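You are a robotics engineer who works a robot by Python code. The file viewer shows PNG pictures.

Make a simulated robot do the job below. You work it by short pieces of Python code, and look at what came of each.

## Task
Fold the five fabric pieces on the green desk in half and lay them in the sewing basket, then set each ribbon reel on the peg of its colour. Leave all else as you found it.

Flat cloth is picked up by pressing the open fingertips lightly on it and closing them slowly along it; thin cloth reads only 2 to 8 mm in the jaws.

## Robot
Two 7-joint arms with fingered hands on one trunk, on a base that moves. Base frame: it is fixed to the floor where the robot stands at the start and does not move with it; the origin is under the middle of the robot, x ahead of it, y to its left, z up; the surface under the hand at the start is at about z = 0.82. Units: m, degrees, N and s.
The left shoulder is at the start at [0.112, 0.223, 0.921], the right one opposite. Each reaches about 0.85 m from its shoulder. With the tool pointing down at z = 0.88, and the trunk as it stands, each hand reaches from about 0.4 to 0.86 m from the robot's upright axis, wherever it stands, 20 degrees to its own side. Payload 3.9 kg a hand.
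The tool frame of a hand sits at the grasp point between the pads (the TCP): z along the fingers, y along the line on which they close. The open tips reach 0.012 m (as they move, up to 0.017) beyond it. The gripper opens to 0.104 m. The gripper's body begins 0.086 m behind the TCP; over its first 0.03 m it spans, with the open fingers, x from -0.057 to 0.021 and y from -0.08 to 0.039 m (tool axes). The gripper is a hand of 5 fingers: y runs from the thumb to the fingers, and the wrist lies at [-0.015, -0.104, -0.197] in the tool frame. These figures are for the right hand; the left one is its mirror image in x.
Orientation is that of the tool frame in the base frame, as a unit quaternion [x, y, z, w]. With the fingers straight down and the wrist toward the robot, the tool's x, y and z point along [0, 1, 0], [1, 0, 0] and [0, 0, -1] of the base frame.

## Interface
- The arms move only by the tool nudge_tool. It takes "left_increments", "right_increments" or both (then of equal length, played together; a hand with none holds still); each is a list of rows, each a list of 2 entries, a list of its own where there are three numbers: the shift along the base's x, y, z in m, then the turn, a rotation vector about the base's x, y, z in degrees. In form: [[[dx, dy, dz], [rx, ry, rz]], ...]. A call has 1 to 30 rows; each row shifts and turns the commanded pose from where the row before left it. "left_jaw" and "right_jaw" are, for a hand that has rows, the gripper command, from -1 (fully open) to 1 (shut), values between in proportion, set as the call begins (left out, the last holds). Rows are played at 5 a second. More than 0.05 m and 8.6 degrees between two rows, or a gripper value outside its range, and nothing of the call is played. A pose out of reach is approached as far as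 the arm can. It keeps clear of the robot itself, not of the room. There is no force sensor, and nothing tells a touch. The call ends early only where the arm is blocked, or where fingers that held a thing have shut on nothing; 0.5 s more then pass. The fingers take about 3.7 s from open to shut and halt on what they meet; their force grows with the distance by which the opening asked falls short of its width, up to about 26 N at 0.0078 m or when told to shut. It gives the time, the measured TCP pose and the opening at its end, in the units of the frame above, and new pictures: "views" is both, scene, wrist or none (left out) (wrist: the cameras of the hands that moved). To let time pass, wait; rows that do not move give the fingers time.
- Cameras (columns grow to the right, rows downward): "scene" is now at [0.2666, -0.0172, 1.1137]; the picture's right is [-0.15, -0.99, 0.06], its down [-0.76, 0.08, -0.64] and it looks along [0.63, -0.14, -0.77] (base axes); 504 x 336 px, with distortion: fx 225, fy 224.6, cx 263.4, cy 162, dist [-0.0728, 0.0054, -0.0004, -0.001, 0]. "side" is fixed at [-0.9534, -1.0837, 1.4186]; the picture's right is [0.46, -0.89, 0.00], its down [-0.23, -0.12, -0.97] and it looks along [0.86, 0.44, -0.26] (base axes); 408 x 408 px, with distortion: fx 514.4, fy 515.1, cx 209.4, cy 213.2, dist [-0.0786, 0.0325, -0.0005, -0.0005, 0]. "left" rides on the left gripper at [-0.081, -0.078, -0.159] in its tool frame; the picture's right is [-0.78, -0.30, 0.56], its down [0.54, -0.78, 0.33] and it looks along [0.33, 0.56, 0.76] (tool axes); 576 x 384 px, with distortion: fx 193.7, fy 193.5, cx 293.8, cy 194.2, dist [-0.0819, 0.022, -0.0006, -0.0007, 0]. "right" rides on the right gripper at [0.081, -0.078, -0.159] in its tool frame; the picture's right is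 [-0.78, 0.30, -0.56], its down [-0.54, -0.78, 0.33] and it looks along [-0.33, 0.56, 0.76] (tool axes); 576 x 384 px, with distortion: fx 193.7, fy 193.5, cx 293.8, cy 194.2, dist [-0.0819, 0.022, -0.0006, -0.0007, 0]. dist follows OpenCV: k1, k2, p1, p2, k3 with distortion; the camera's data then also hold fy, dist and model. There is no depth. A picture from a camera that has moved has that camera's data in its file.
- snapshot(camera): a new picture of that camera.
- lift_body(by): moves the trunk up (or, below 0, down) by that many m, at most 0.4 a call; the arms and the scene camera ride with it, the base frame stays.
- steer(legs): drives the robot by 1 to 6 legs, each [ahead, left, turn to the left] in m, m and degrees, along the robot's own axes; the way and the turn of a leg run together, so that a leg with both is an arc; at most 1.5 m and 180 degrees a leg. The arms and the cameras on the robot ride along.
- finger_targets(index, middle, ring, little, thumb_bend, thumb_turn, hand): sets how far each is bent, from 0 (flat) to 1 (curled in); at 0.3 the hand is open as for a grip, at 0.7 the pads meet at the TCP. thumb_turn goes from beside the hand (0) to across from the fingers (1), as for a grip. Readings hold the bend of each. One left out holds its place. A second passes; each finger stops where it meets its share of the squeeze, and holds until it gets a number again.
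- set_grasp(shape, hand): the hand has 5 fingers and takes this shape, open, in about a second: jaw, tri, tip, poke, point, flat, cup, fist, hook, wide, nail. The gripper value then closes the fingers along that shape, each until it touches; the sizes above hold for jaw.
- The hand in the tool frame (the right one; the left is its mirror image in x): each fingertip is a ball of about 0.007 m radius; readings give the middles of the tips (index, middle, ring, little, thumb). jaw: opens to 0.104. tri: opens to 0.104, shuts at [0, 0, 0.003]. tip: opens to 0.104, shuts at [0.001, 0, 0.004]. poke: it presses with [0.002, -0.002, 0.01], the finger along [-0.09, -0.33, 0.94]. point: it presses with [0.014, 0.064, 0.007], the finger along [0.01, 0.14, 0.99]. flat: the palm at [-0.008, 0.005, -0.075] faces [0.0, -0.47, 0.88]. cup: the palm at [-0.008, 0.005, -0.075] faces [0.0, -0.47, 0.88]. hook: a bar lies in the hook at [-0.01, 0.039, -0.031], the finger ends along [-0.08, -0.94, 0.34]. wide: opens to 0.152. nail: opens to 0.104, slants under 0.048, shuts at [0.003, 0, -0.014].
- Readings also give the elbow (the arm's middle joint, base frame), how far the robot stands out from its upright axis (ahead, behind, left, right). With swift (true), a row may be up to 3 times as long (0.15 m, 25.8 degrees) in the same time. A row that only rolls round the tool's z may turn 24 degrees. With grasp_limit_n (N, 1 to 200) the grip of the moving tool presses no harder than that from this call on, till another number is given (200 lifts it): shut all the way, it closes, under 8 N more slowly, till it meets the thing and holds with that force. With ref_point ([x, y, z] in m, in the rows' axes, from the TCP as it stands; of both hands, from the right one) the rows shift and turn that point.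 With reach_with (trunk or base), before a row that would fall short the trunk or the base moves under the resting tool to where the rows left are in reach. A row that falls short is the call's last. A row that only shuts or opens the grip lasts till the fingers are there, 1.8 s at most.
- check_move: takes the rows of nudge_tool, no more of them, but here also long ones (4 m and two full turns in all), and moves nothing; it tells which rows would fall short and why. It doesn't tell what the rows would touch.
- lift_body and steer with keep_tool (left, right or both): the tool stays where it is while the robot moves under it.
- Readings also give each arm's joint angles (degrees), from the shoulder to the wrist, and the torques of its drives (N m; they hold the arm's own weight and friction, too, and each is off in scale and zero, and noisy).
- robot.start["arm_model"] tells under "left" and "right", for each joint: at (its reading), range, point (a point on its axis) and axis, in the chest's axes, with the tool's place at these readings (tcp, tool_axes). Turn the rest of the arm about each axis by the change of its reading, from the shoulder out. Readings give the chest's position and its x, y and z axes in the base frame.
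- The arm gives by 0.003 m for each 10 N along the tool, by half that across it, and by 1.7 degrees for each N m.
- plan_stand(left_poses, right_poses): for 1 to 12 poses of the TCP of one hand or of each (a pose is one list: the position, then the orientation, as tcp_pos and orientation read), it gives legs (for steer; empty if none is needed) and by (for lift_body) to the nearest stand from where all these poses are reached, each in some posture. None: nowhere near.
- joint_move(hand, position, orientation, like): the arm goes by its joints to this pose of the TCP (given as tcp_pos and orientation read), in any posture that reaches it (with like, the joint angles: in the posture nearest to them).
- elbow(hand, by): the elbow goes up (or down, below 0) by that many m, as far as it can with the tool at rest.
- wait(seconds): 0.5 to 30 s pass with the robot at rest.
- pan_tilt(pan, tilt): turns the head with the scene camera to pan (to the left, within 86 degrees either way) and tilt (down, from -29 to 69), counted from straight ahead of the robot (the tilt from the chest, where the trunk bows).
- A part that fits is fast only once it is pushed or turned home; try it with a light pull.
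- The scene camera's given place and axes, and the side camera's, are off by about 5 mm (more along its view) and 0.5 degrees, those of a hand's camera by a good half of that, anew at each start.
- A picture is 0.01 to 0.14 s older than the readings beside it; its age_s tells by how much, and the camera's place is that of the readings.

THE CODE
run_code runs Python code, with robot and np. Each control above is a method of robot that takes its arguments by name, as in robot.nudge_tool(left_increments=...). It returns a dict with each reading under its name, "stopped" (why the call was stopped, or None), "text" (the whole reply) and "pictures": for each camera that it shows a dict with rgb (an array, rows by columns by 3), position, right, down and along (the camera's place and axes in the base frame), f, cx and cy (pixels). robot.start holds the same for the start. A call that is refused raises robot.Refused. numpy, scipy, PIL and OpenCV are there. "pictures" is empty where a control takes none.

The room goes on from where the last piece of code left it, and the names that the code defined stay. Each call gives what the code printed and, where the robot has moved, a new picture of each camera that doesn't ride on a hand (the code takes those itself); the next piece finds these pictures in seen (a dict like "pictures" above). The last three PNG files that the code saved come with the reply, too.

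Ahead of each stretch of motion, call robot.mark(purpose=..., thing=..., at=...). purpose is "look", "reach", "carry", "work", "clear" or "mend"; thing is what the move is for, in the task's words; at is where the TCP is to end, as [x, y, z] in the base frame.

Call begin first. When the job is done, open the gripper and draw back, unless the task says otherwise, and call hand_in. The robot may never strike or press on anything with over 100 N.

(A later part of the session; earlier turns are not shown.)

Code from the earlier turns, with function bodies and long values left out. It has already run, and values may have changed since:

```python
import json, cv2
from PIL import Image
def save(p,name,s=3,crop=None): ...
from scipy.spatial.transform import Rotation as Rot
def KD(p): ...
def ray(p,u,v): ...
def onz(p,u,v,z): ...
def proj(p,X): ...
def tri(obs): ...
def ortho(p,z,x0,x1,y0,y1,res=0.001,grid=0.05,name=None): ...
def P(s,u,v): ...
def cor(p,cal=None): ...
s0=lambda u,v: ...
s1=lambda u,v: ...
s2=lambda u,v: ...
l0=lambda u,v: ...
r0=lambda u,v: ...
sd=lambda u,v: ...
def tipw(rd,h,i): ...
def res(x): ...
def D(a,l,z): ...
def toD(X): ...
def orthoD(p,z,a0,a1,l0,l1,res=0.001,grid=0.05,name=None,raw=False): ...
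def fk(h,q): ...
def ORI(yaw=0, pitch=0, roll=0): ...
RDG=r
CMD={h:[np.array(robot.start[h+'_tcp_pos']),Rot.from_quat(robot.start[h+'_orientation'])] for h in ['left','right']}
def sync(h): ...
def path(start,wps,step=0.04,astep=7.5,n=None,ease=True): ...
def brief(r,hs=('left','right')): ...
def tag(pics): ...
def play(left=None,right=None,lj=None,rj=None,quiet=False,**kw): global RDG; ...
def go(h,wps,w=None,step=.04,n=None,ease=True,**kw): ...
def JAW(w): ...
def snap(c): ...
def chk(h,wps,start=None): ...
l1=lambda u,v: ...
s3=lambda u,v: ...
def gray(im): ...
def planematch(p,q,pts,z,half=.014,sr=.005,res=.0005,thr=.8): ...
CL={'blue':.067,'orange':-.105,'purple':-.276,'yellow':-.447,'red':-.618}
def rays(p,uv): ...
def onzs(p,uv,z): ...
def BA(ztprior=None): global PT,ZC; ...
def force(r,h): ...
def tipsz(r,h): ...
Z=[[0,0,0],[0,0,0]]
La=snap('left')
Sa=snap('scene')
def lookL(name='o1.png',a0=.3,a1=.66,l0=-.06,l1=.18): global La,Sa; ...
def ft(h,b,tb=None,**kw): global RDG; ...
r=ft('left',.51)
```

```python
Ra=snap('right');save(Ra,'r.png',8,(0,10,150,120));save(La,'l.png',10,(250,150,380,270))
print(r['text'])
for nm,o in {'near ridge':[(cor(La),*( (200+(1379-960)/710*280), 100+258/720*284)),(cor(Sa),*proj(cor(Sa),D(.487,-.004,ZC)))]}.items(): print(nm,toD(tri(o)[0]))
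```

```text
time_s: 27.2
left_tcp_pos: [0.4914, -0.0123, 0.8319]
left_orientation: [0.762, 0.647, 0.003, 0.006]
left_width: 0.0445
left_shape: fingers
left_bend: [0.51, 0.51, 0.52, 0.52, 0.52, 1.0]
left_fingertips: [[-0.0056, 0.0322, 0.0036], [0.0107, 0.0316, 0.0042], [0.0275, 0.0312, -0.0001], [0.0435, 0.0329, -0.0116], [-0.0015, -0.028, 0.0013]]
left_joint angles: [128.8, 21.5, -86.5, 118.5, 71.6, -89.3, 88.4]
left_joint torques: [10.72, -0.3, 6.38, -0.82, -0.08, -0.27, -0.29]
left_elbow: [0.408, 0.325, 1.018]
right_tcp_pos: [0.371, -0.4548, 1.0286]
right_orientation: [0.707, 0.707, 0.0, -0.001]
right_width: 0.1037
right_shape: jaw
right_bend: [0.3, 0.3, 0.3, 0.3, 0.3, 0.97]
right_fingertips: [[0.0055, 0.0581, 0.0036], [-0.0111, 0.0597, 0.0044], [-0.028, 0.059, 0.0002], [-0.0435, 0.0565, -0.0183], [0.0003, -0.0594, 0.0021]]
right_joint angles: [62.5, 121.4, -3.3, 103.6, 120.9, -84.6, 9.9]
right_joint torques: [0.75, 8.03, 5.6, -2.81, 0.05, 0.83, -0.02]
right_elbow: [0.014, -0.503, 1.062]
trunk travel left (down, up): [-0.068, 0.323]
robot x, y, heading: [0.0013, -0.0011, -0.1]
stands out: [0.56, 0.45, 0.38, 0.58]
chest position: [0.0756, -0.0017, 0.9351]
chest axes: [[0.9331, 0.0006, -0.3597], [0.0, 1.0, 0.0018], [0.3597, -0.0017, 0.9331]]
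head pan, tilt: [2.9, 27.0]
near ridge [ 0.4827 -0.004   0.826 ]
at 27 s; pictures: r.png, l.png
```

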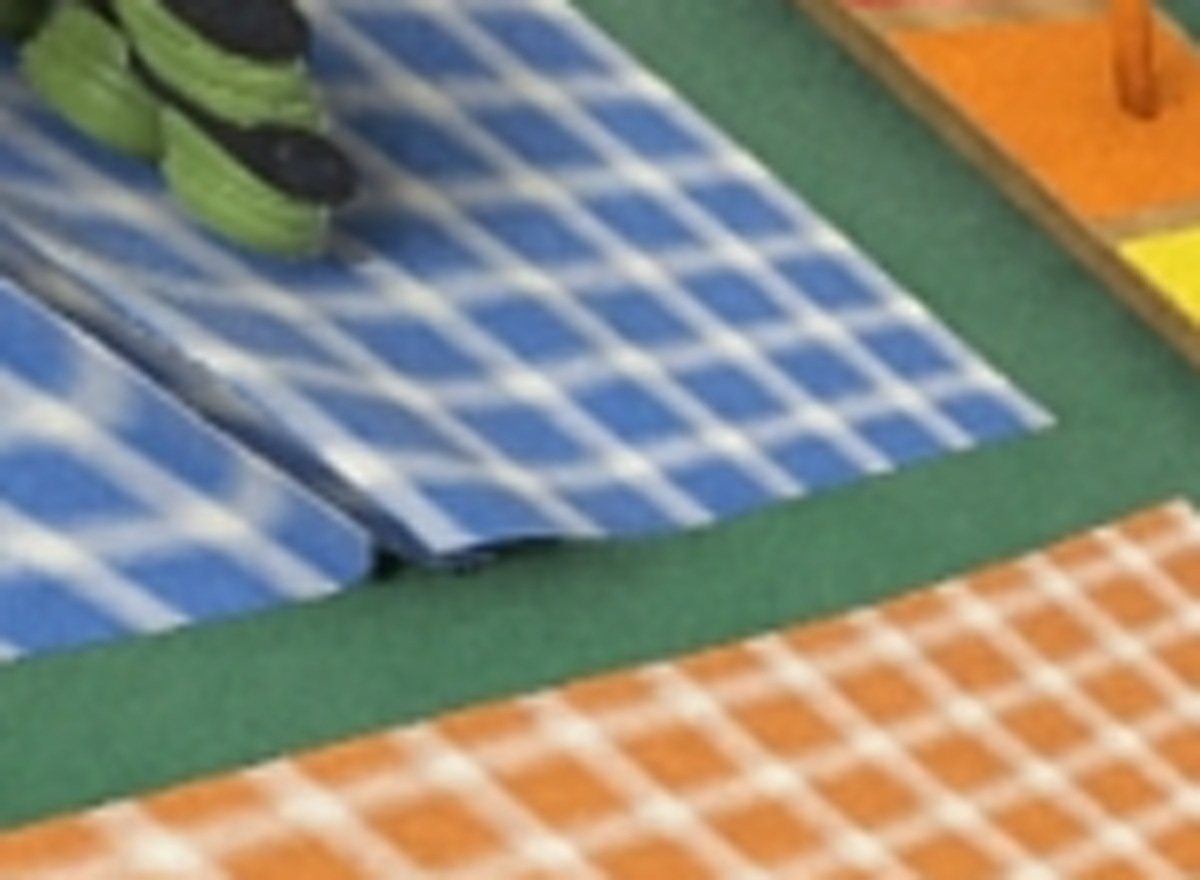

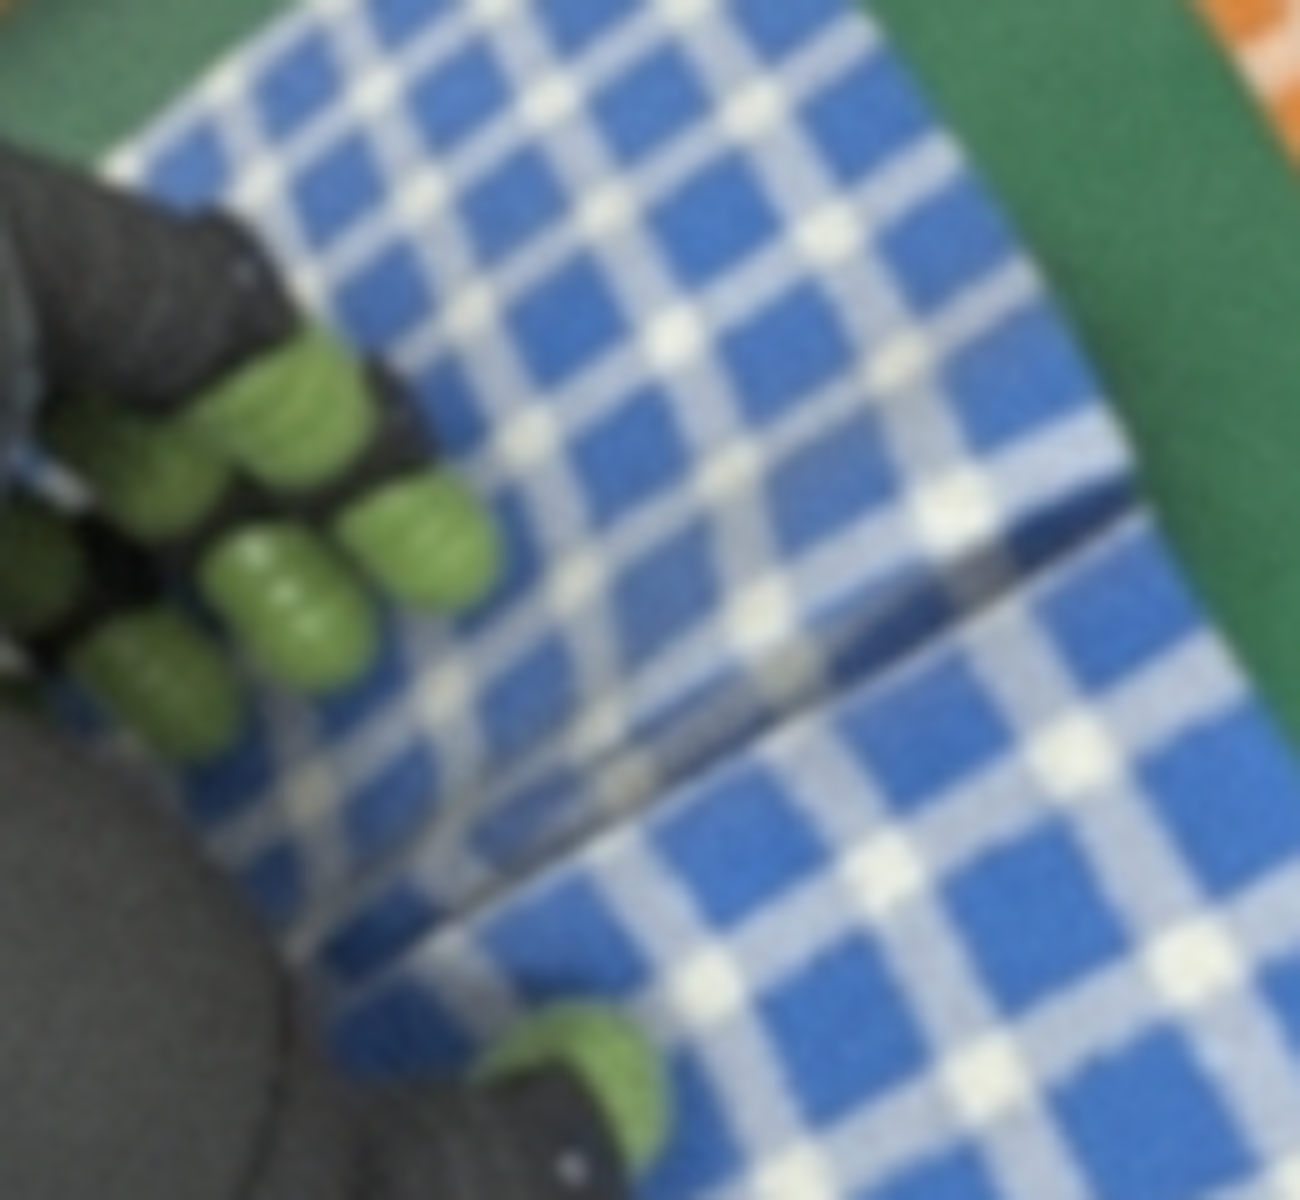

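```python
r=ft('left',.60,.585)
lookL('o1.png')
r=ft('left',.67,.655)
lookL('o2.png')
Ra=snap('right');save(Ra,'r.png',8,(0,10,150,120))
```

```text
t 28.2 None w 0.0303 [0.59, 0.6, 0.52, 0.52, 0.58, 1.0] tcp [0.4857 0.0664 0.8327] tips a [0.5071 0.5054 0.4619] z [0.8286 0.8285 0.8289]
t 29.1 None w 0.0095 [0.65, 0.67, 0.52, 0.52, 0.67, 1.0] tcp [0.486  0.0669 0.8325] tips a [0.4994 0.4969 0.4739] z [0.8293 0.8288 0.8288]
at 29 s; pictures: scene, side, o1.png, o2.png, r.png
```

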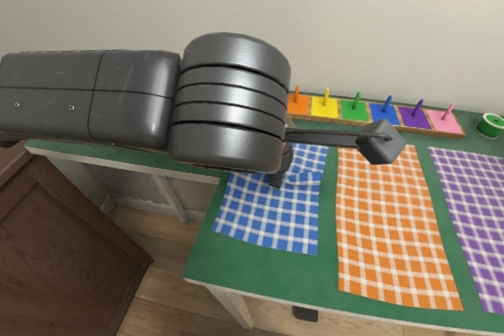

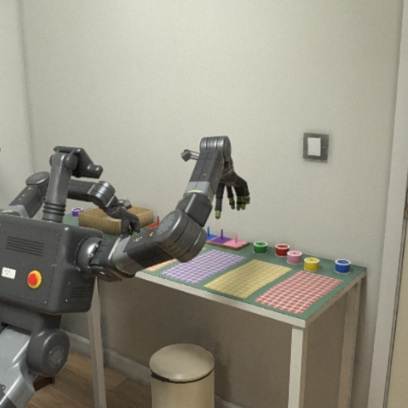

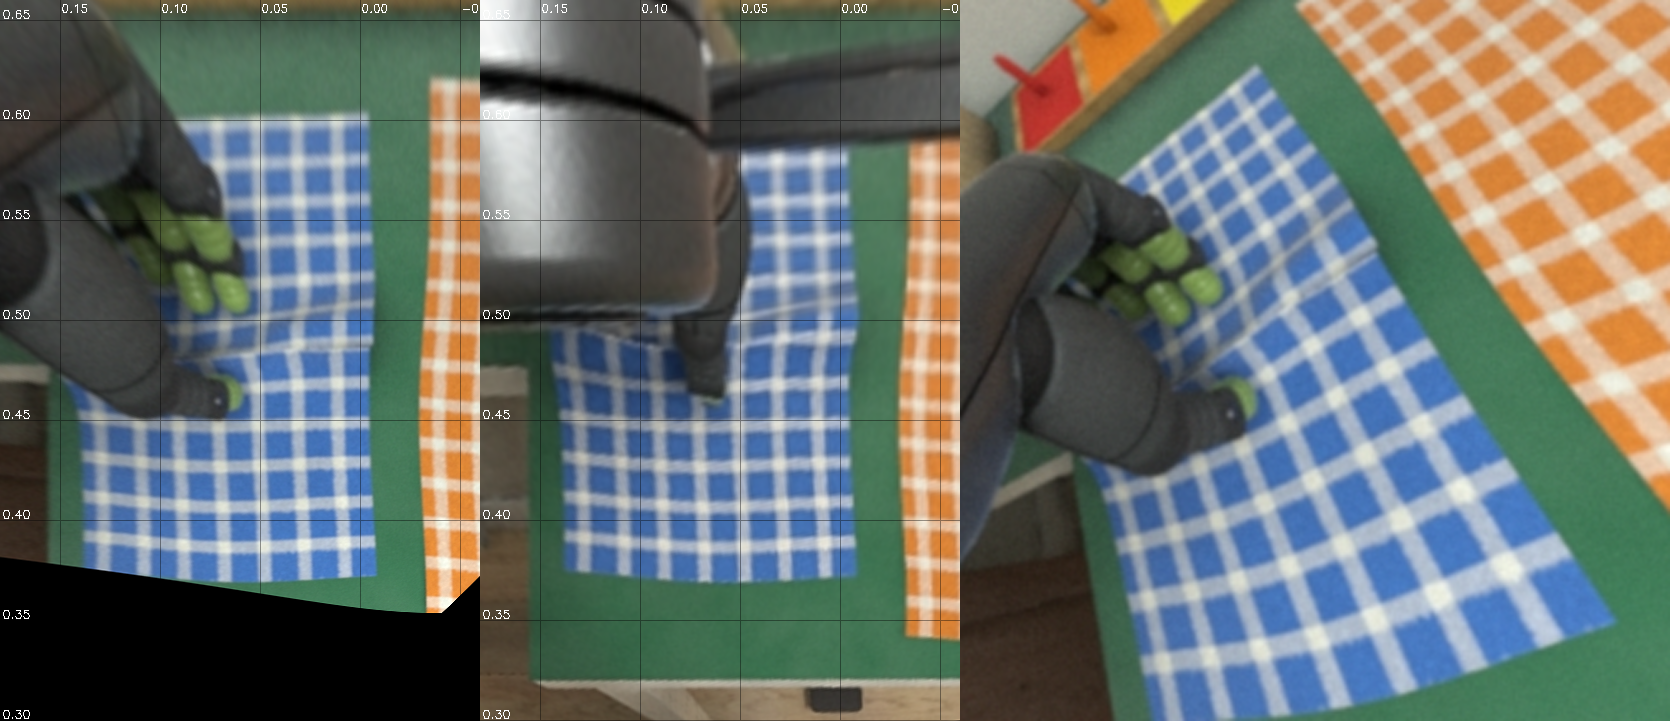

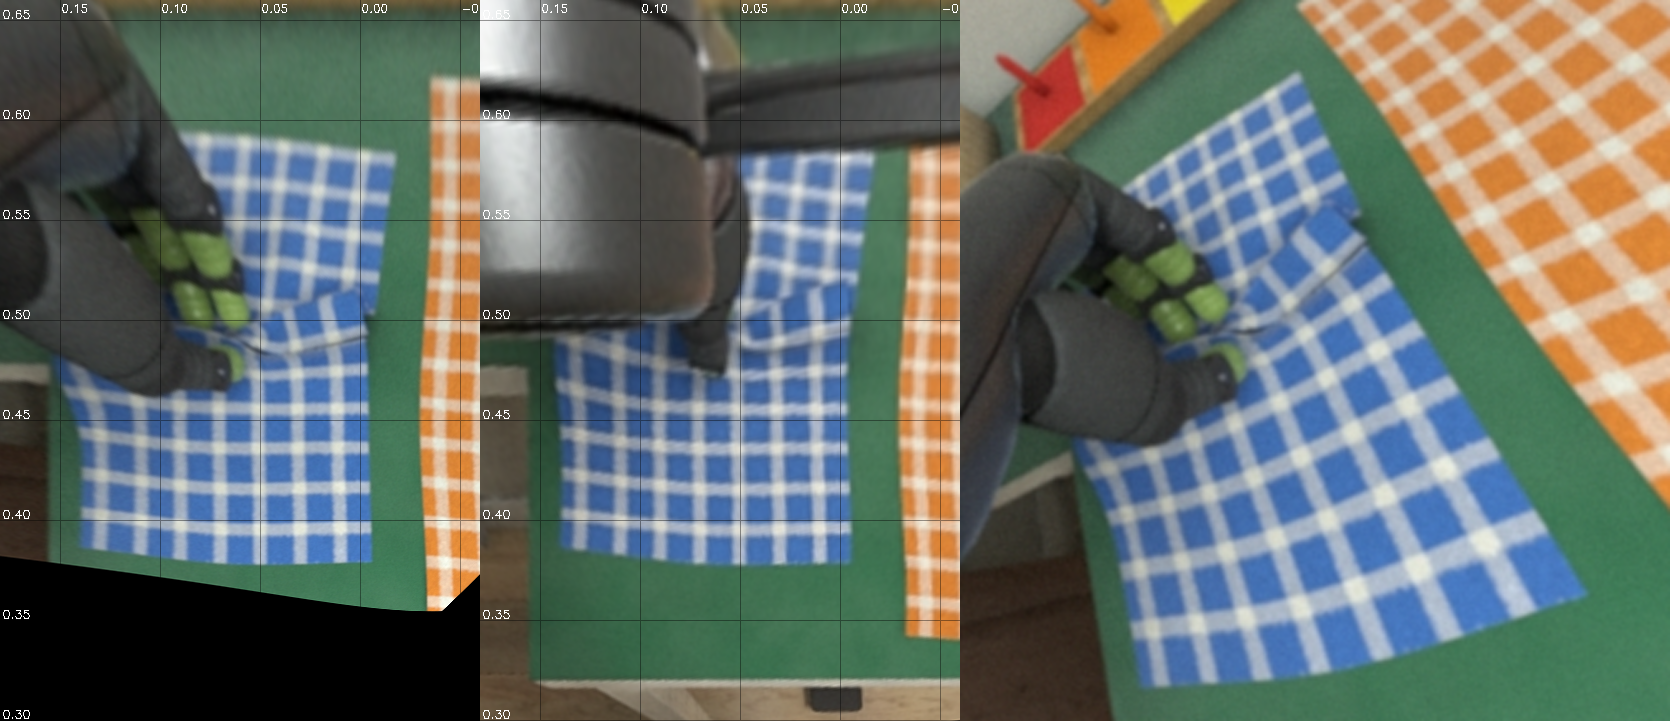

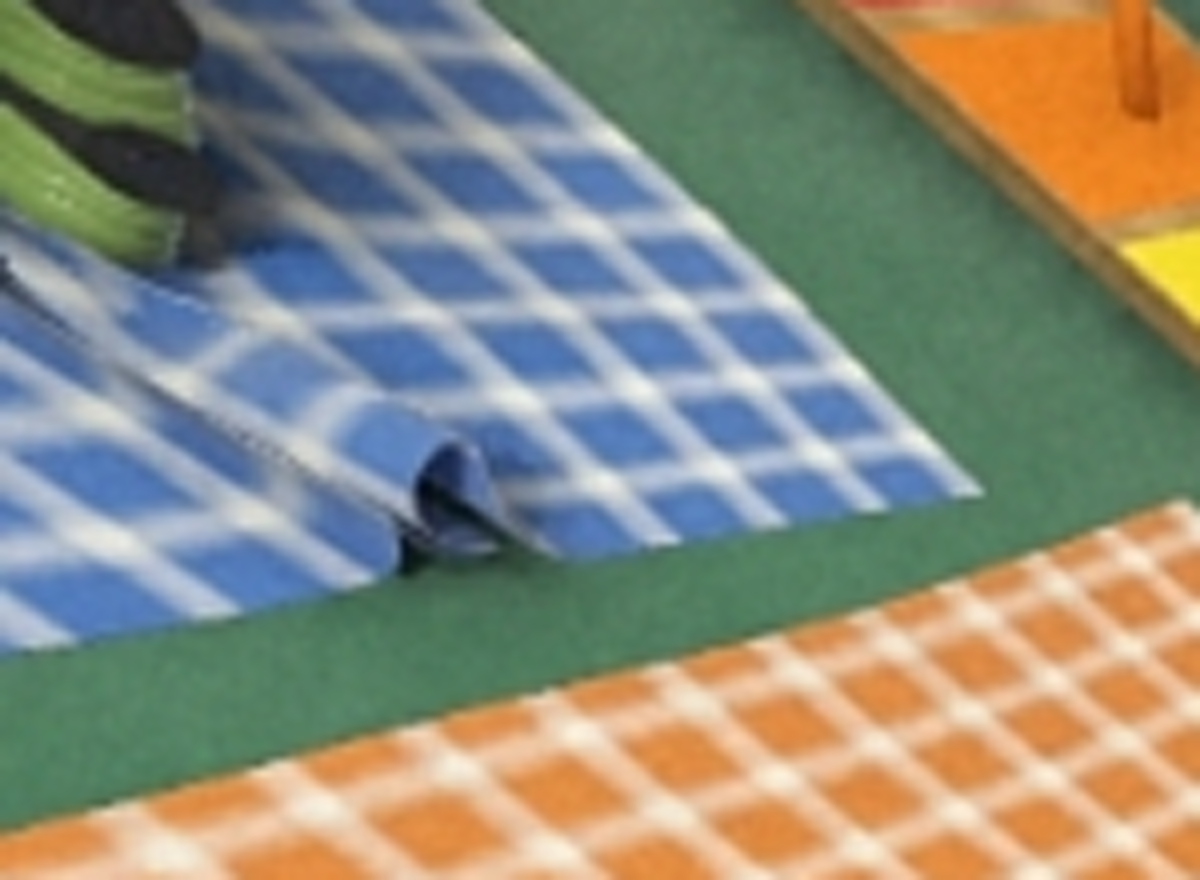

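```python
r=ft('left',.78)
robot.mark(purpose='work',thing='blue fabric piece',at=D(.486,.067,.875).tolist())
r=go('left',[(D(.487,.066,.875),None,.012)])
print(r['left_bend'],r['left_fingertips'])
lookL('o2.png')
Ra=snap('right');save(Ra,'r.png',6,(0,0,200,140))
```

```text
t 30.1 None w 0.0 [0.71, 0.76, 0.52, 0.52, 0.69, 1.0] tcp [0.4854 0.0674 0.8321] tips a [0.4913 0.4803 0.4768] z [0.8299 0.8411 0.829 ]
left t 31.5 desk [0.4854 0.0668 0.8757] err [-0.0015  0.001   0.0007] rot [-0.1 -0.1 -0.1] w 0.0 q [132.4, 21.2, -82.2, 115.1, 77.3, -92.2, 84.6] elb [0.34 0.38 1.04]
[0.71, 0.78, 0.52, 0.52, 0.72, 1.0] [[-0.0083, 0.008, 0.0028], [0.0099, -0.0062, -0.0108], [0.0275, 0.0312, -0.0001], [0.0435, 0.0329, -0.0116], [-0.0051, -0.0067, 0.0033]]
at 31 s; pictures: scene, side, o2.png, r.png
```

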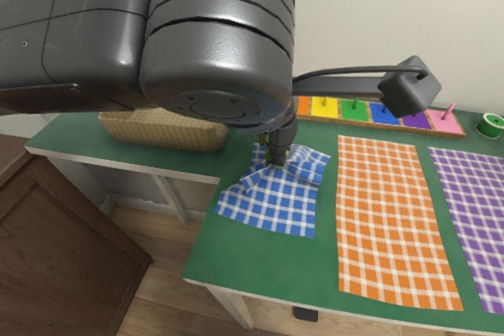

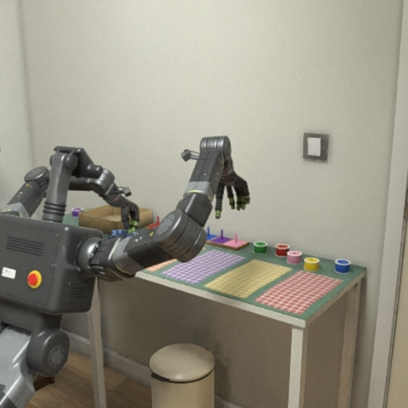

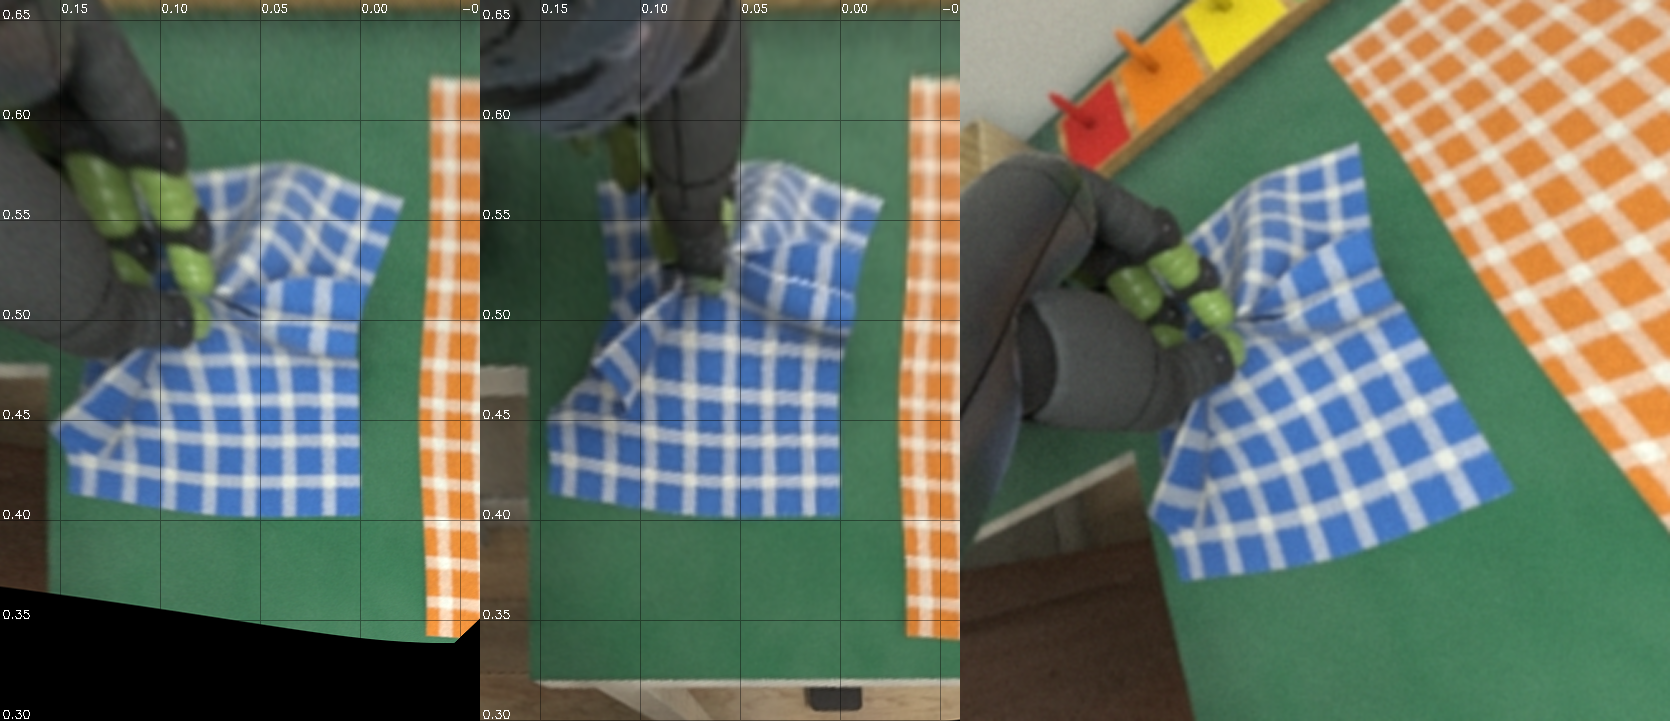

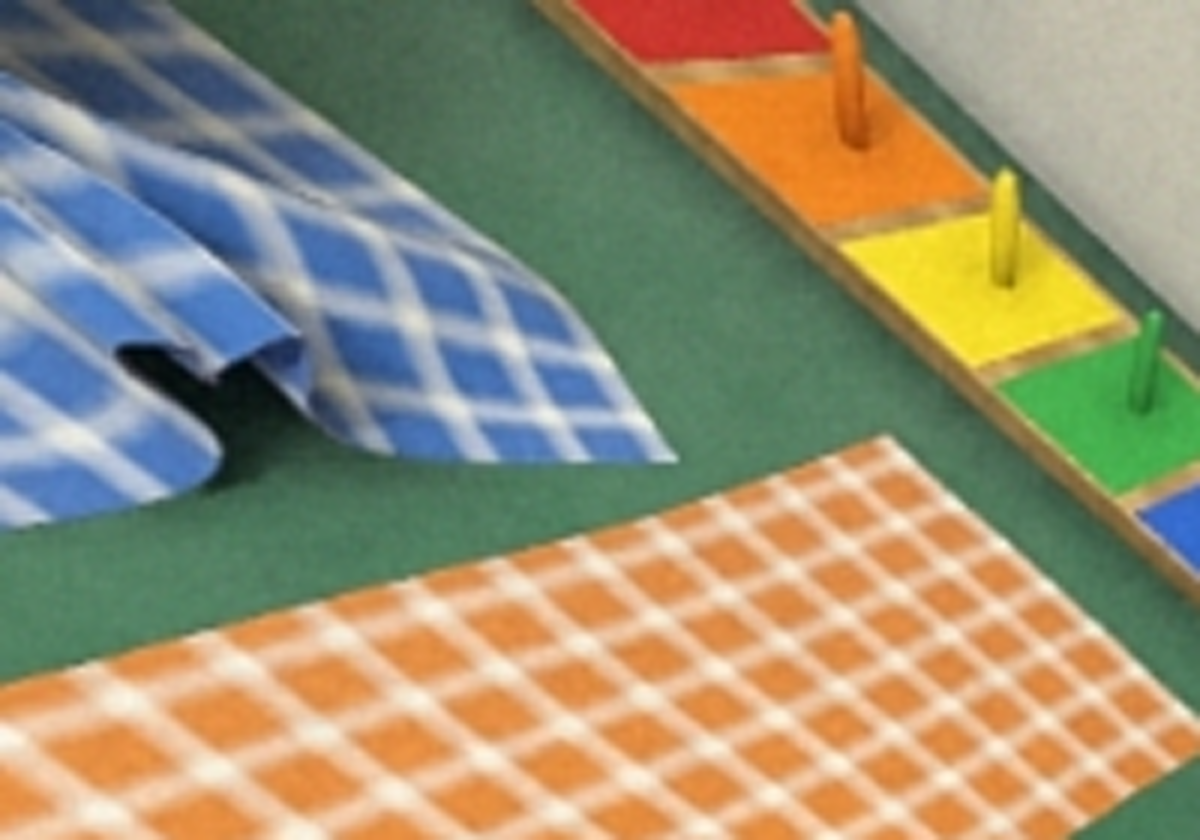

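```python
robot.mark(purpose='mend',thing='blue fabric piece',at=D(.486,.067,.832).tolist())
r=go('left',[(D(.486,.066,.840),None,.015),(D(.486,.066,.830),ORI(0,.3),.006)])
r=play(left=[Z]*12,lj=JAW(.09))
print(r['left_bend'],tipsz(r,'left'))
lookL('o2.png')
```

```text
left t 32.8 desk [0.4846 0.0661 0.8327] err [-0.0014  0.0004  0.0027] rot [-0.2 -0.1 -0.1] w 0.0 q [129.3, 21.4, -86.2, 118.7, 72.2, -89.7, 88.5] elb [0.35 0.39 1.02]
left t 36.2 desk [0.4851 0.0669 0.8321] err [-0.0007  0.0011  0.0021] rot [ 0.  -0.2 -0.1] w 0.0877 q [129.2, 21.5, -86.3, 118.7, 72.1, -89.7, 88.4] elb [0.35 0.39 1.02]
[0.39, 0.34, 0.41, 0.42, 0.37, 0.98] [0.8279 0.8291 0.8322 0.8462 0.8289]
at 36 s; pictures: scene, side, o2.png
```

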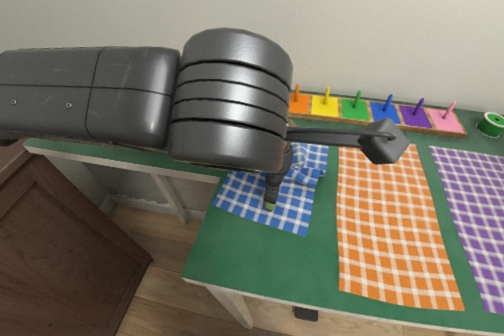

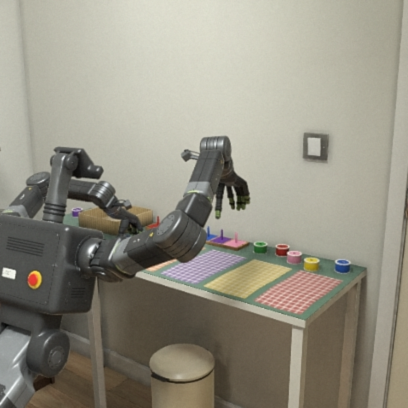

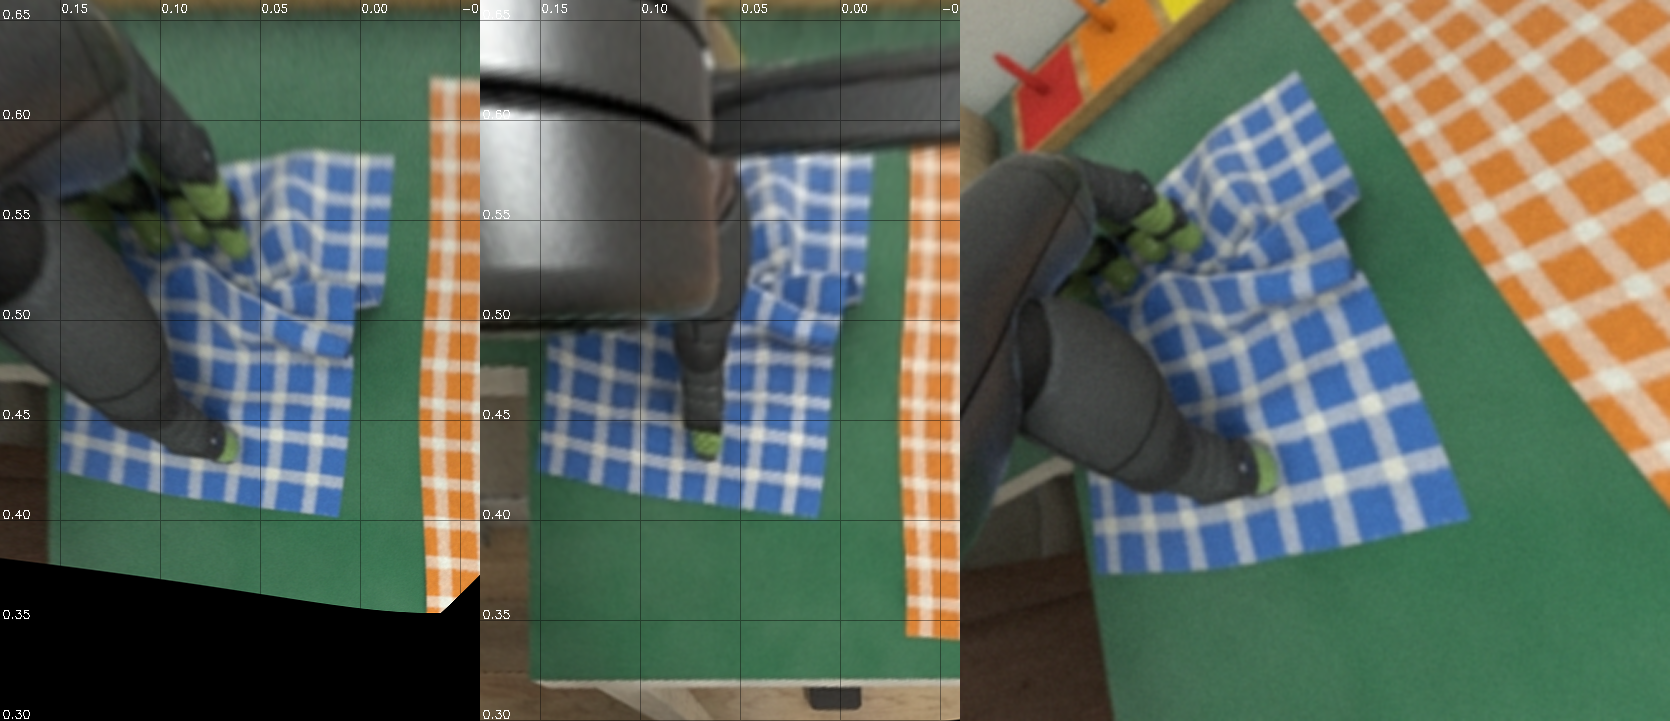

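```python
def at_tip(h,i,X,R,rd=None):
    rd=rd or RDG
    return (np.asarray(X)-R.apply(rd[h+'_fingertips'][i]),R)
th=toD(tipw(r,'left',4));print(th,r['left_fingertips'])
R1=ORI(0,9)
robot.mark(purpose='mend',thing='blue fabric piece',at=at_tip('left',4,D(th[0]-.075,.062,.828),R1)[0].tolist())
w=[at_tip('left',4,D(th[0],th[1],.8255),R1)+(.006,),at_tip('left',4,D(th[0]-.075,.062,.8255),R1)+(.012,)]
r=go('left',w)
print(tipsz(r,'left'),r['left_bend'],r['left_joint torques'])
lookL('o2.png')
```

```text
[0.4363 0.067  0.8289] [[-0.0063, 0.0492, 0.0046], [0.0116, 0.0537, 0.0035], [0.0285, 0.0451, 0.0003], [0.0425, 0.0473, -0.0137], [0.0, -0.0489, 0.0028]]
left t 38.5 desk [0.4086 0.0628 0.8385] err [-0.0004  0.0009  0.0026] rot [-0.1  0.3 -0. ] w 0.0887 q [132.6, 19.3, -83.6, 136.4, 70.2, -98.5, 106.8] elb [0.35 0.37 1.04]
[0.843  0.8424 0.8451 0.8622 0.8281] [0.35, 0.35, 0.36, 0.36, 0.38, 0.99] [9.21, -0.21, 4.73, -0.93, -0.02, -0.03, -0.26]
at 39 s; pictures: scene, side, o2.png
```

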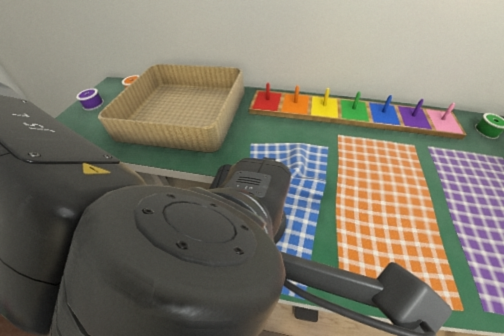

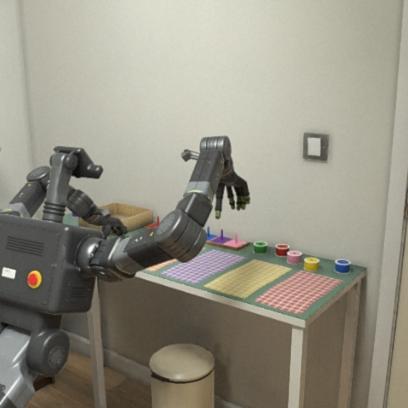

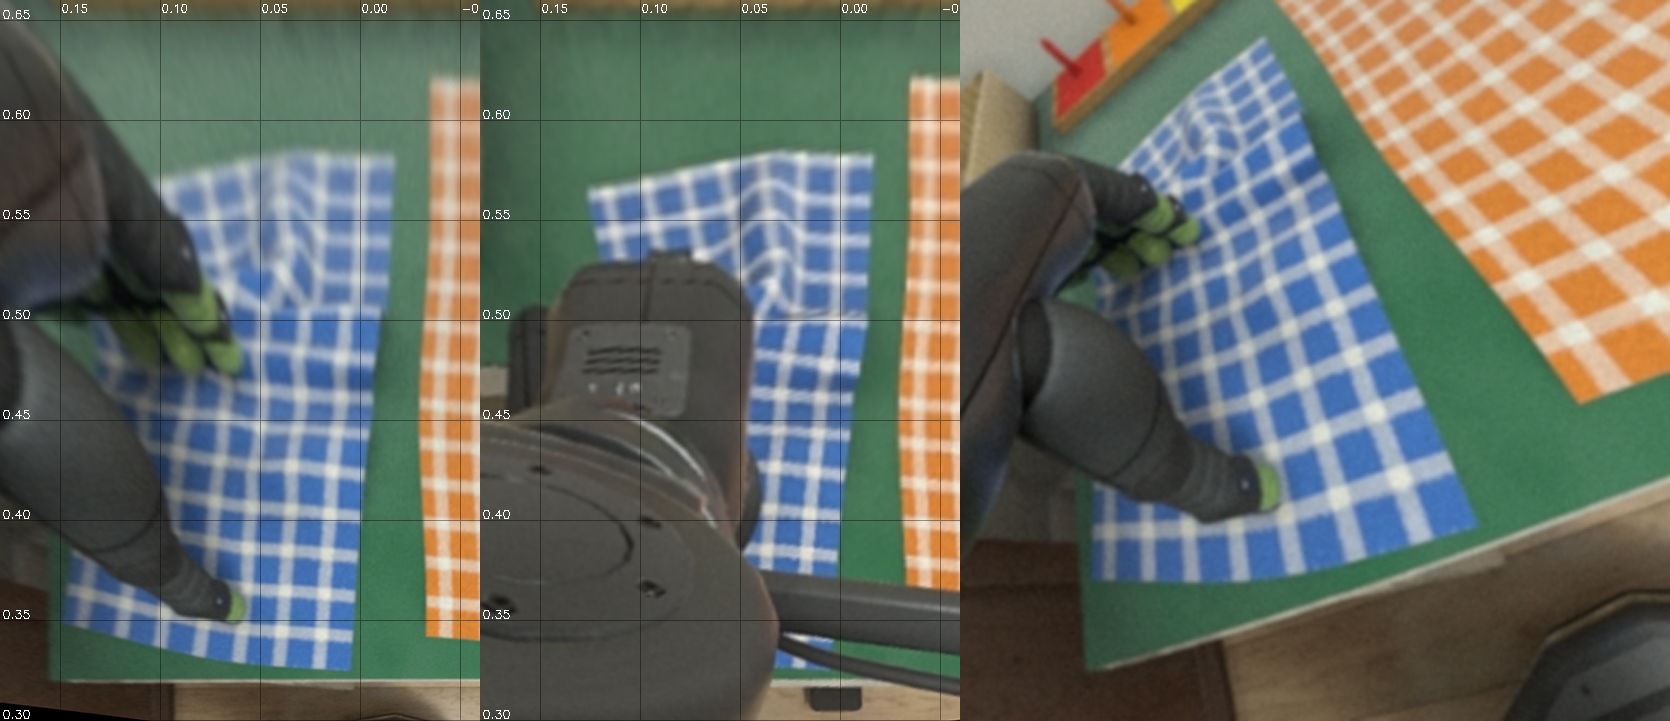

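```python
R2=ORI(0,-8)
w=[(CMD['left'][0]+[0.005,0,.022],None,.02),at_tip('left',1,D(.545,.092,.858),R2),at_tip('left',1,D(.552,.092,.836),R2)+(.02,)]
robot.mark(purpose='mend',thing='blue fabric piece',at=at_tip('left',1,D(.612,.102,.828),R2)[0].tolist())
r=go('left',w)
lookL('o1.png')
w=[at_tip('left',1,D(.553,.092,.8258),R2)+(.006,),at_tip('left',1,D(.612,.102,.8258),R2)+(.012,)]
r=go('left',w)
print(tipsz(r,'left'),r['left_bend'],r['left_joint torques'])
lookL('o2.png')
```

```text
left t 40.2 desk [0.4998 0.0823 0.8478] err [-0.001   0.0013  0.0006] rot [-0.  -0.2 -0.1] w 0.0904 q [127.7, 22.3, -82.8, 109.2, 80.5, -91.4, 77.6] elb [0.35 0.39 1.01]
left t 42.3 desk [0.56   0.0922 0.8391] err [-0.0008  0.0013  0.0021] rot [ 0.  -0.6 -0.2] w 0.0894 q [126.0, 20.6, -85.4, 97.8, 77.7, -86.8, 68.3] elb [0.36 0.38 1.  ]
[0.8289 0.8284 0.8314 0.849  0.8423] [0.35, 0.36, 0.36, 0.36, 0.36, 0.98] [11.98, 0.31, 6.45, -1.1, -0.69, -0.03, -0.14]
at 42 s; pictures: scene, side, o1.png, o2.png
```

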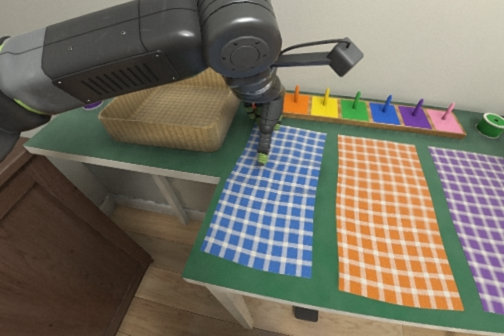

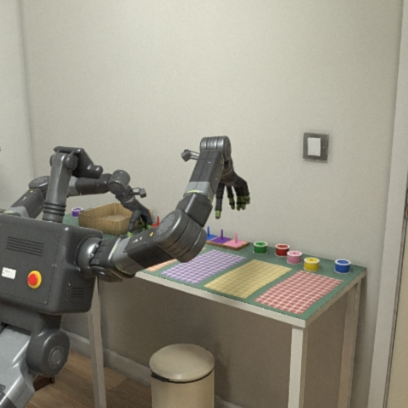

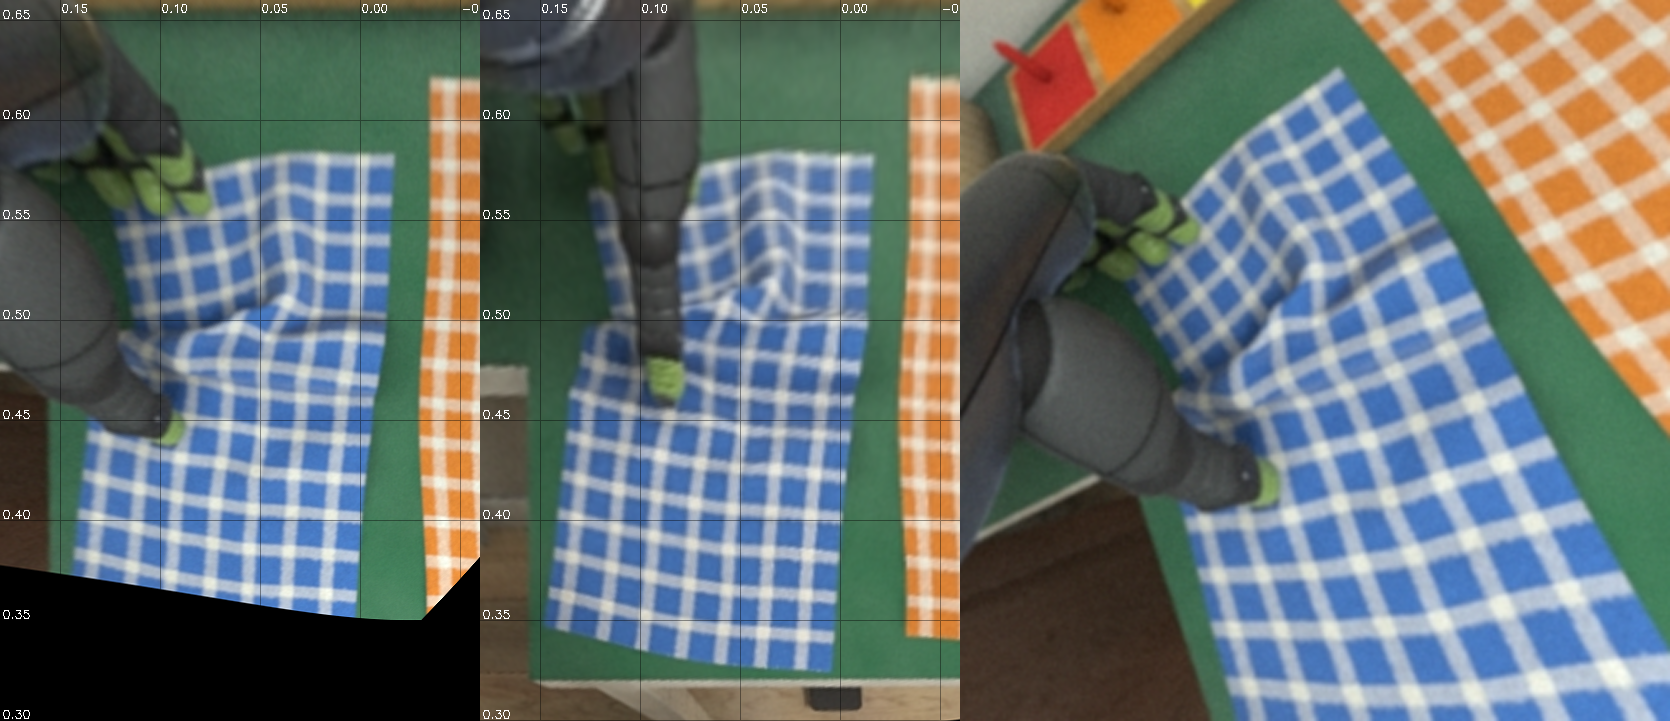

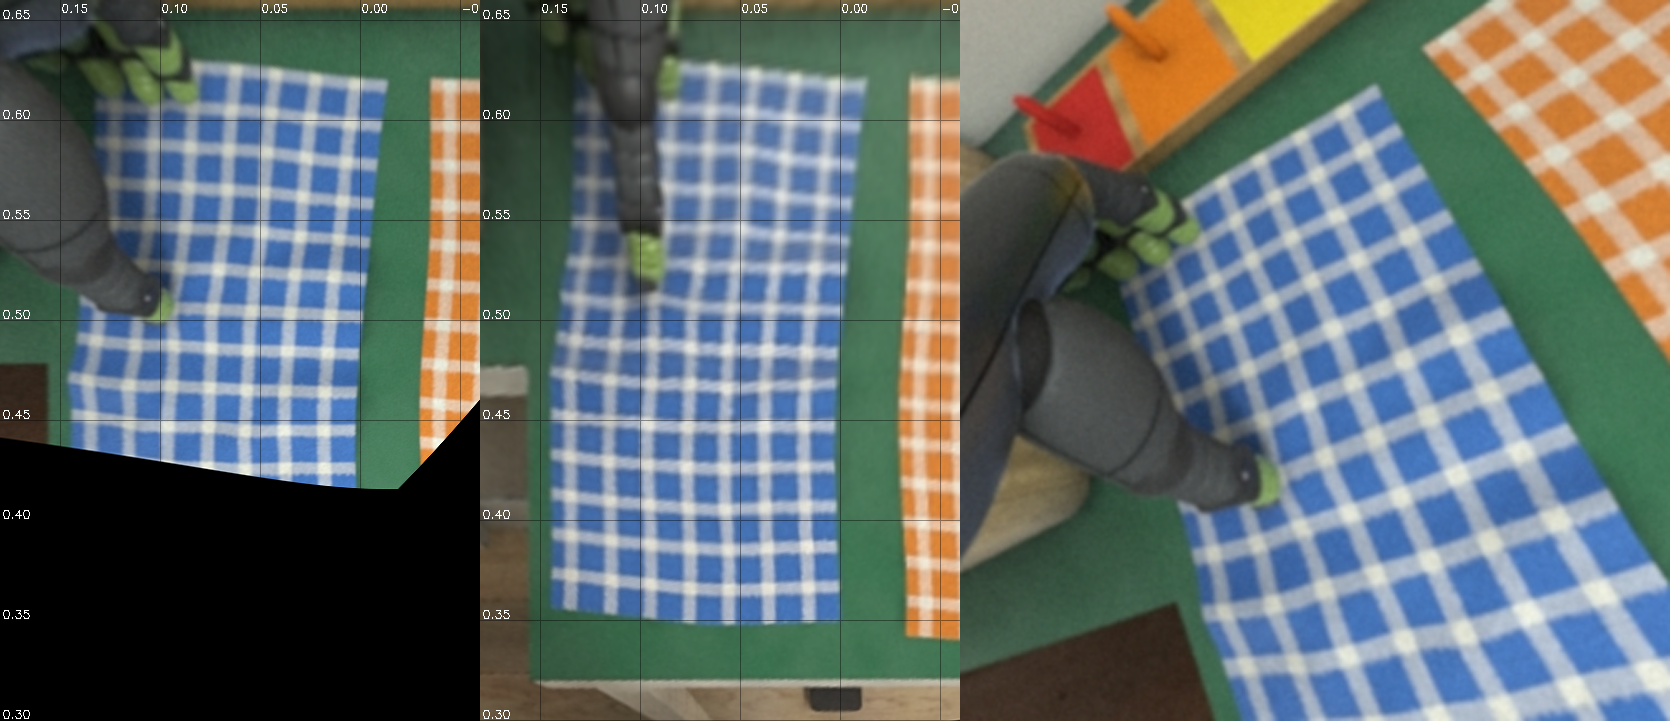

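```python
def chk2(wl,wr):
    a={}
    for h,wps in [('left',wl),('right',wr)]:
        rows=[];p,R=CMD[h]
        for w in wps:
            R2=w[1] if w[1] is not None else R
            rows.append([list(map(float,w[0]-p)),list(map(float,(R2*R.inv()).as_rotvec(degrees=True)))]);p,R=w[0],R2
        a[h+'_increments']=rows
    t=robot.check_move(**a)['text']
    return '\n'.join(x for x in t.split('\n') if 'fingertips at' not in x)
def pair(a,l,z,s=.116,yaw=10,roll=18,pitch=0,rot=0):
    Rz=Rot.from_euler('z',rot,degrees=True);c=D(a,l,z);o=Rz.apply(D(0,s/2,0))
    return (c+o,Rz*ORI(-yaw,pitch,-roll)),(c-o,Rz*ORI(yaw,pitch,roll))
def chkp(ps): return chk2([p[0] for p in ps],[p[1] for p in ps])
for yaw,roll in [(0,20),(0,25),(10,15),(10,20),(15,15),(20,10),(30,5),(40,0)]:
    print(yaw,roll,chkp([pair(.488,.03,.9,s=.25,yaw=yaw,roll=roll),pair(.488,.072,.86,yaw=yaw,roll=roll),pair(.488,.072,.83,yaw=yaw,roll=roll),pair(.488,.072,1.0,yaw=yaw,roll=roll)]))
```

```text
0 20 every row is in reach
0 25 every row is in reach
10 15 every row is in reach
10 20 every row is in reach
15 15 every row is in reach
20 10 every row is in reach
30 5 every row is in reach
40 0 every row is in reach
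at 42 s; pictures: scene, side
```

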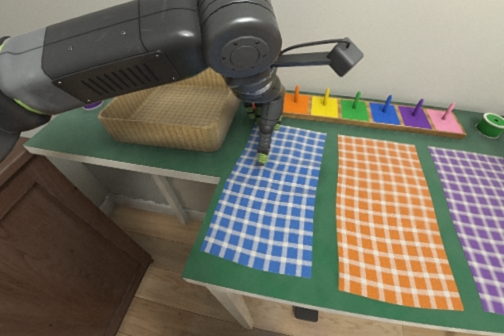

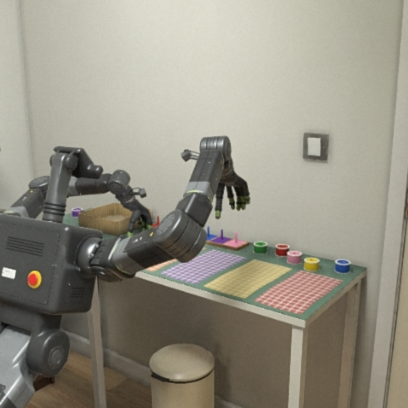

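```python
for yaw,roll,s in [(0,0,.116),(0,10,.116),(0,15,.116),(10,10,.116),(20,0,.116),(30,0,.116),(40,0,.09),(40,0,.05)]:
    print(yaw,roll,s,chkp([pair(.488,.03,.9,s=.25,yaw=yaw,roll=roll),pair(.488,.072,.86,s=s,yaw=yaw,roll=roll)])[:330])
pre=[pair(.488,.03,.9,s=.25),pair(.488,.072,.83),pair(.488,.072,1.0)]
for yaw,roll in [(10,18),(35,3)]:
    print('basket F',yaw,roll,chkp(pre+[pair(.54,.298,1.02,yaw=yaw,roll=roll),pair(.55,.298,.96,yaw=yaw,roll=roll),pair(.62,.298,.87,yaw=yaw,roll=roll),pair(.68,.298,.845,yaw=yaw,roll=roll)]))
    print('basket N',yaw,roll,chkp(pre+[pair(.7,.298,1.02,yaw=yaw,roll=roll),pair(.7,.298,.96,yaw=yaw,roll=roll),pair(.62,.298,.87,yaw=yaw,roll=roll),pair(.58,.298,.845,yaw=yaw,roll=roll)]))
for l in [-.105,-.276]:
    print(l,chkp([pair(.488,l,.9,s=.25),pair(.48,l,.83),pair(.48,l,1.0)]))
def poses(ps,i): return [list(map(float,p[i][0]))+list(map(float,p[i][1].as_quat())) for p in ps]
bk=[pair(.54,.298,1.02,yaw=35,roll=3),pair(.68,.298,.845,yaw=35,roll=3)]
for l in CL.values():
    ps=[pair(.48,l,.83),pair(.48,l,1.0)]+bk
    print(l,robot.plan_stand(left_poses=poses(ps,0),right_poses=poses(ps,1))['text'])
```

```text
0 0 0.116 right hand would fall short: row 2 (row 2: joint 2 at its end (1 is at the shoulder); short by 0.024 m and 0.0 degrees; another posture of the arm reaches the last pose; with reach_with the robot looks for a place from which the rows are in reach)
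0 10 0.116 every row is in reach
0 15 0.116 every row is in reach
10 10 0.116 every row is in reach
20 0 0.116 every row is in reach
30 0 0.116 every row is in reach
40 0 0.09 every row is in reach
40 0 0.05 every row is in reach
basket F 10 18 right hand would fall short: row 4, 5, 6, 7 (row 4: joint 2 at its end (1 is at the shoulder); short by 0.191 m and 0.0 degrees; the last pose is in reach with the trunk moved by -0.05 m; with reach_with the robot looks for a place from which the rows are in reach)
basket N 10 18 left hand would fall short: row 4 (row 4: the arm is stretched; short by 0.01 m and 0.0 degrees; another posture of the arm reaches the last pose; with reach_with the robot looks for a place from which the rows are in reach)
right hand would fall short: row 4, 5, 6, 7 (row 4: joint 2 at its end (1 is at the shoulder); short by 0.26 m and 0.0 degrees; the last pose is in reach with the trunk moved by 0.1 m; with reach_with the robot looks for a place from which the rows are in reach)
basket F 35 3 right hand would fall short: row 4, 5, 6, 7 (row 4: joint 2 at its end (1 is at the shoulder); short by 0.194 m and 24.0 degrees; the last pose is in reach with the trunk moved by -0.05 m; with reach_with the robot looks for a place from which the rows are in reach)
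basket N 35 3 left hand would fall short: row 4, 5 (row 4: the arm is stretched; short by 0.031 m and 3.0 degrees; another posture of the arm reaches the last pose; with reach_with the robot looks for a place from which the rows are in reach)
right hand would fall short: row 4, 5, 6, 7 (row 4: joint 2 at its end (1 is at the shoulder); short by 0.262 m and 25.0 degrees; the last pose is in reach with the trunk moved by -0.05 m; with reach_with the robot looks for a place from which the rows are in reach)
-0.105 every row is in reach
-0.276 every row is in reach
0.067 legs: [[0.075, 0.225, 0.0]]
by: 0.0
-0.105 legs: [[0.0, 0.15, 0.0]]
by: 0.0
-0.276 legs: None
by: None
-0.447 legs: None
by: None
-0.618 legs: None
by: None
at 42 s; pictures: scene, side
```

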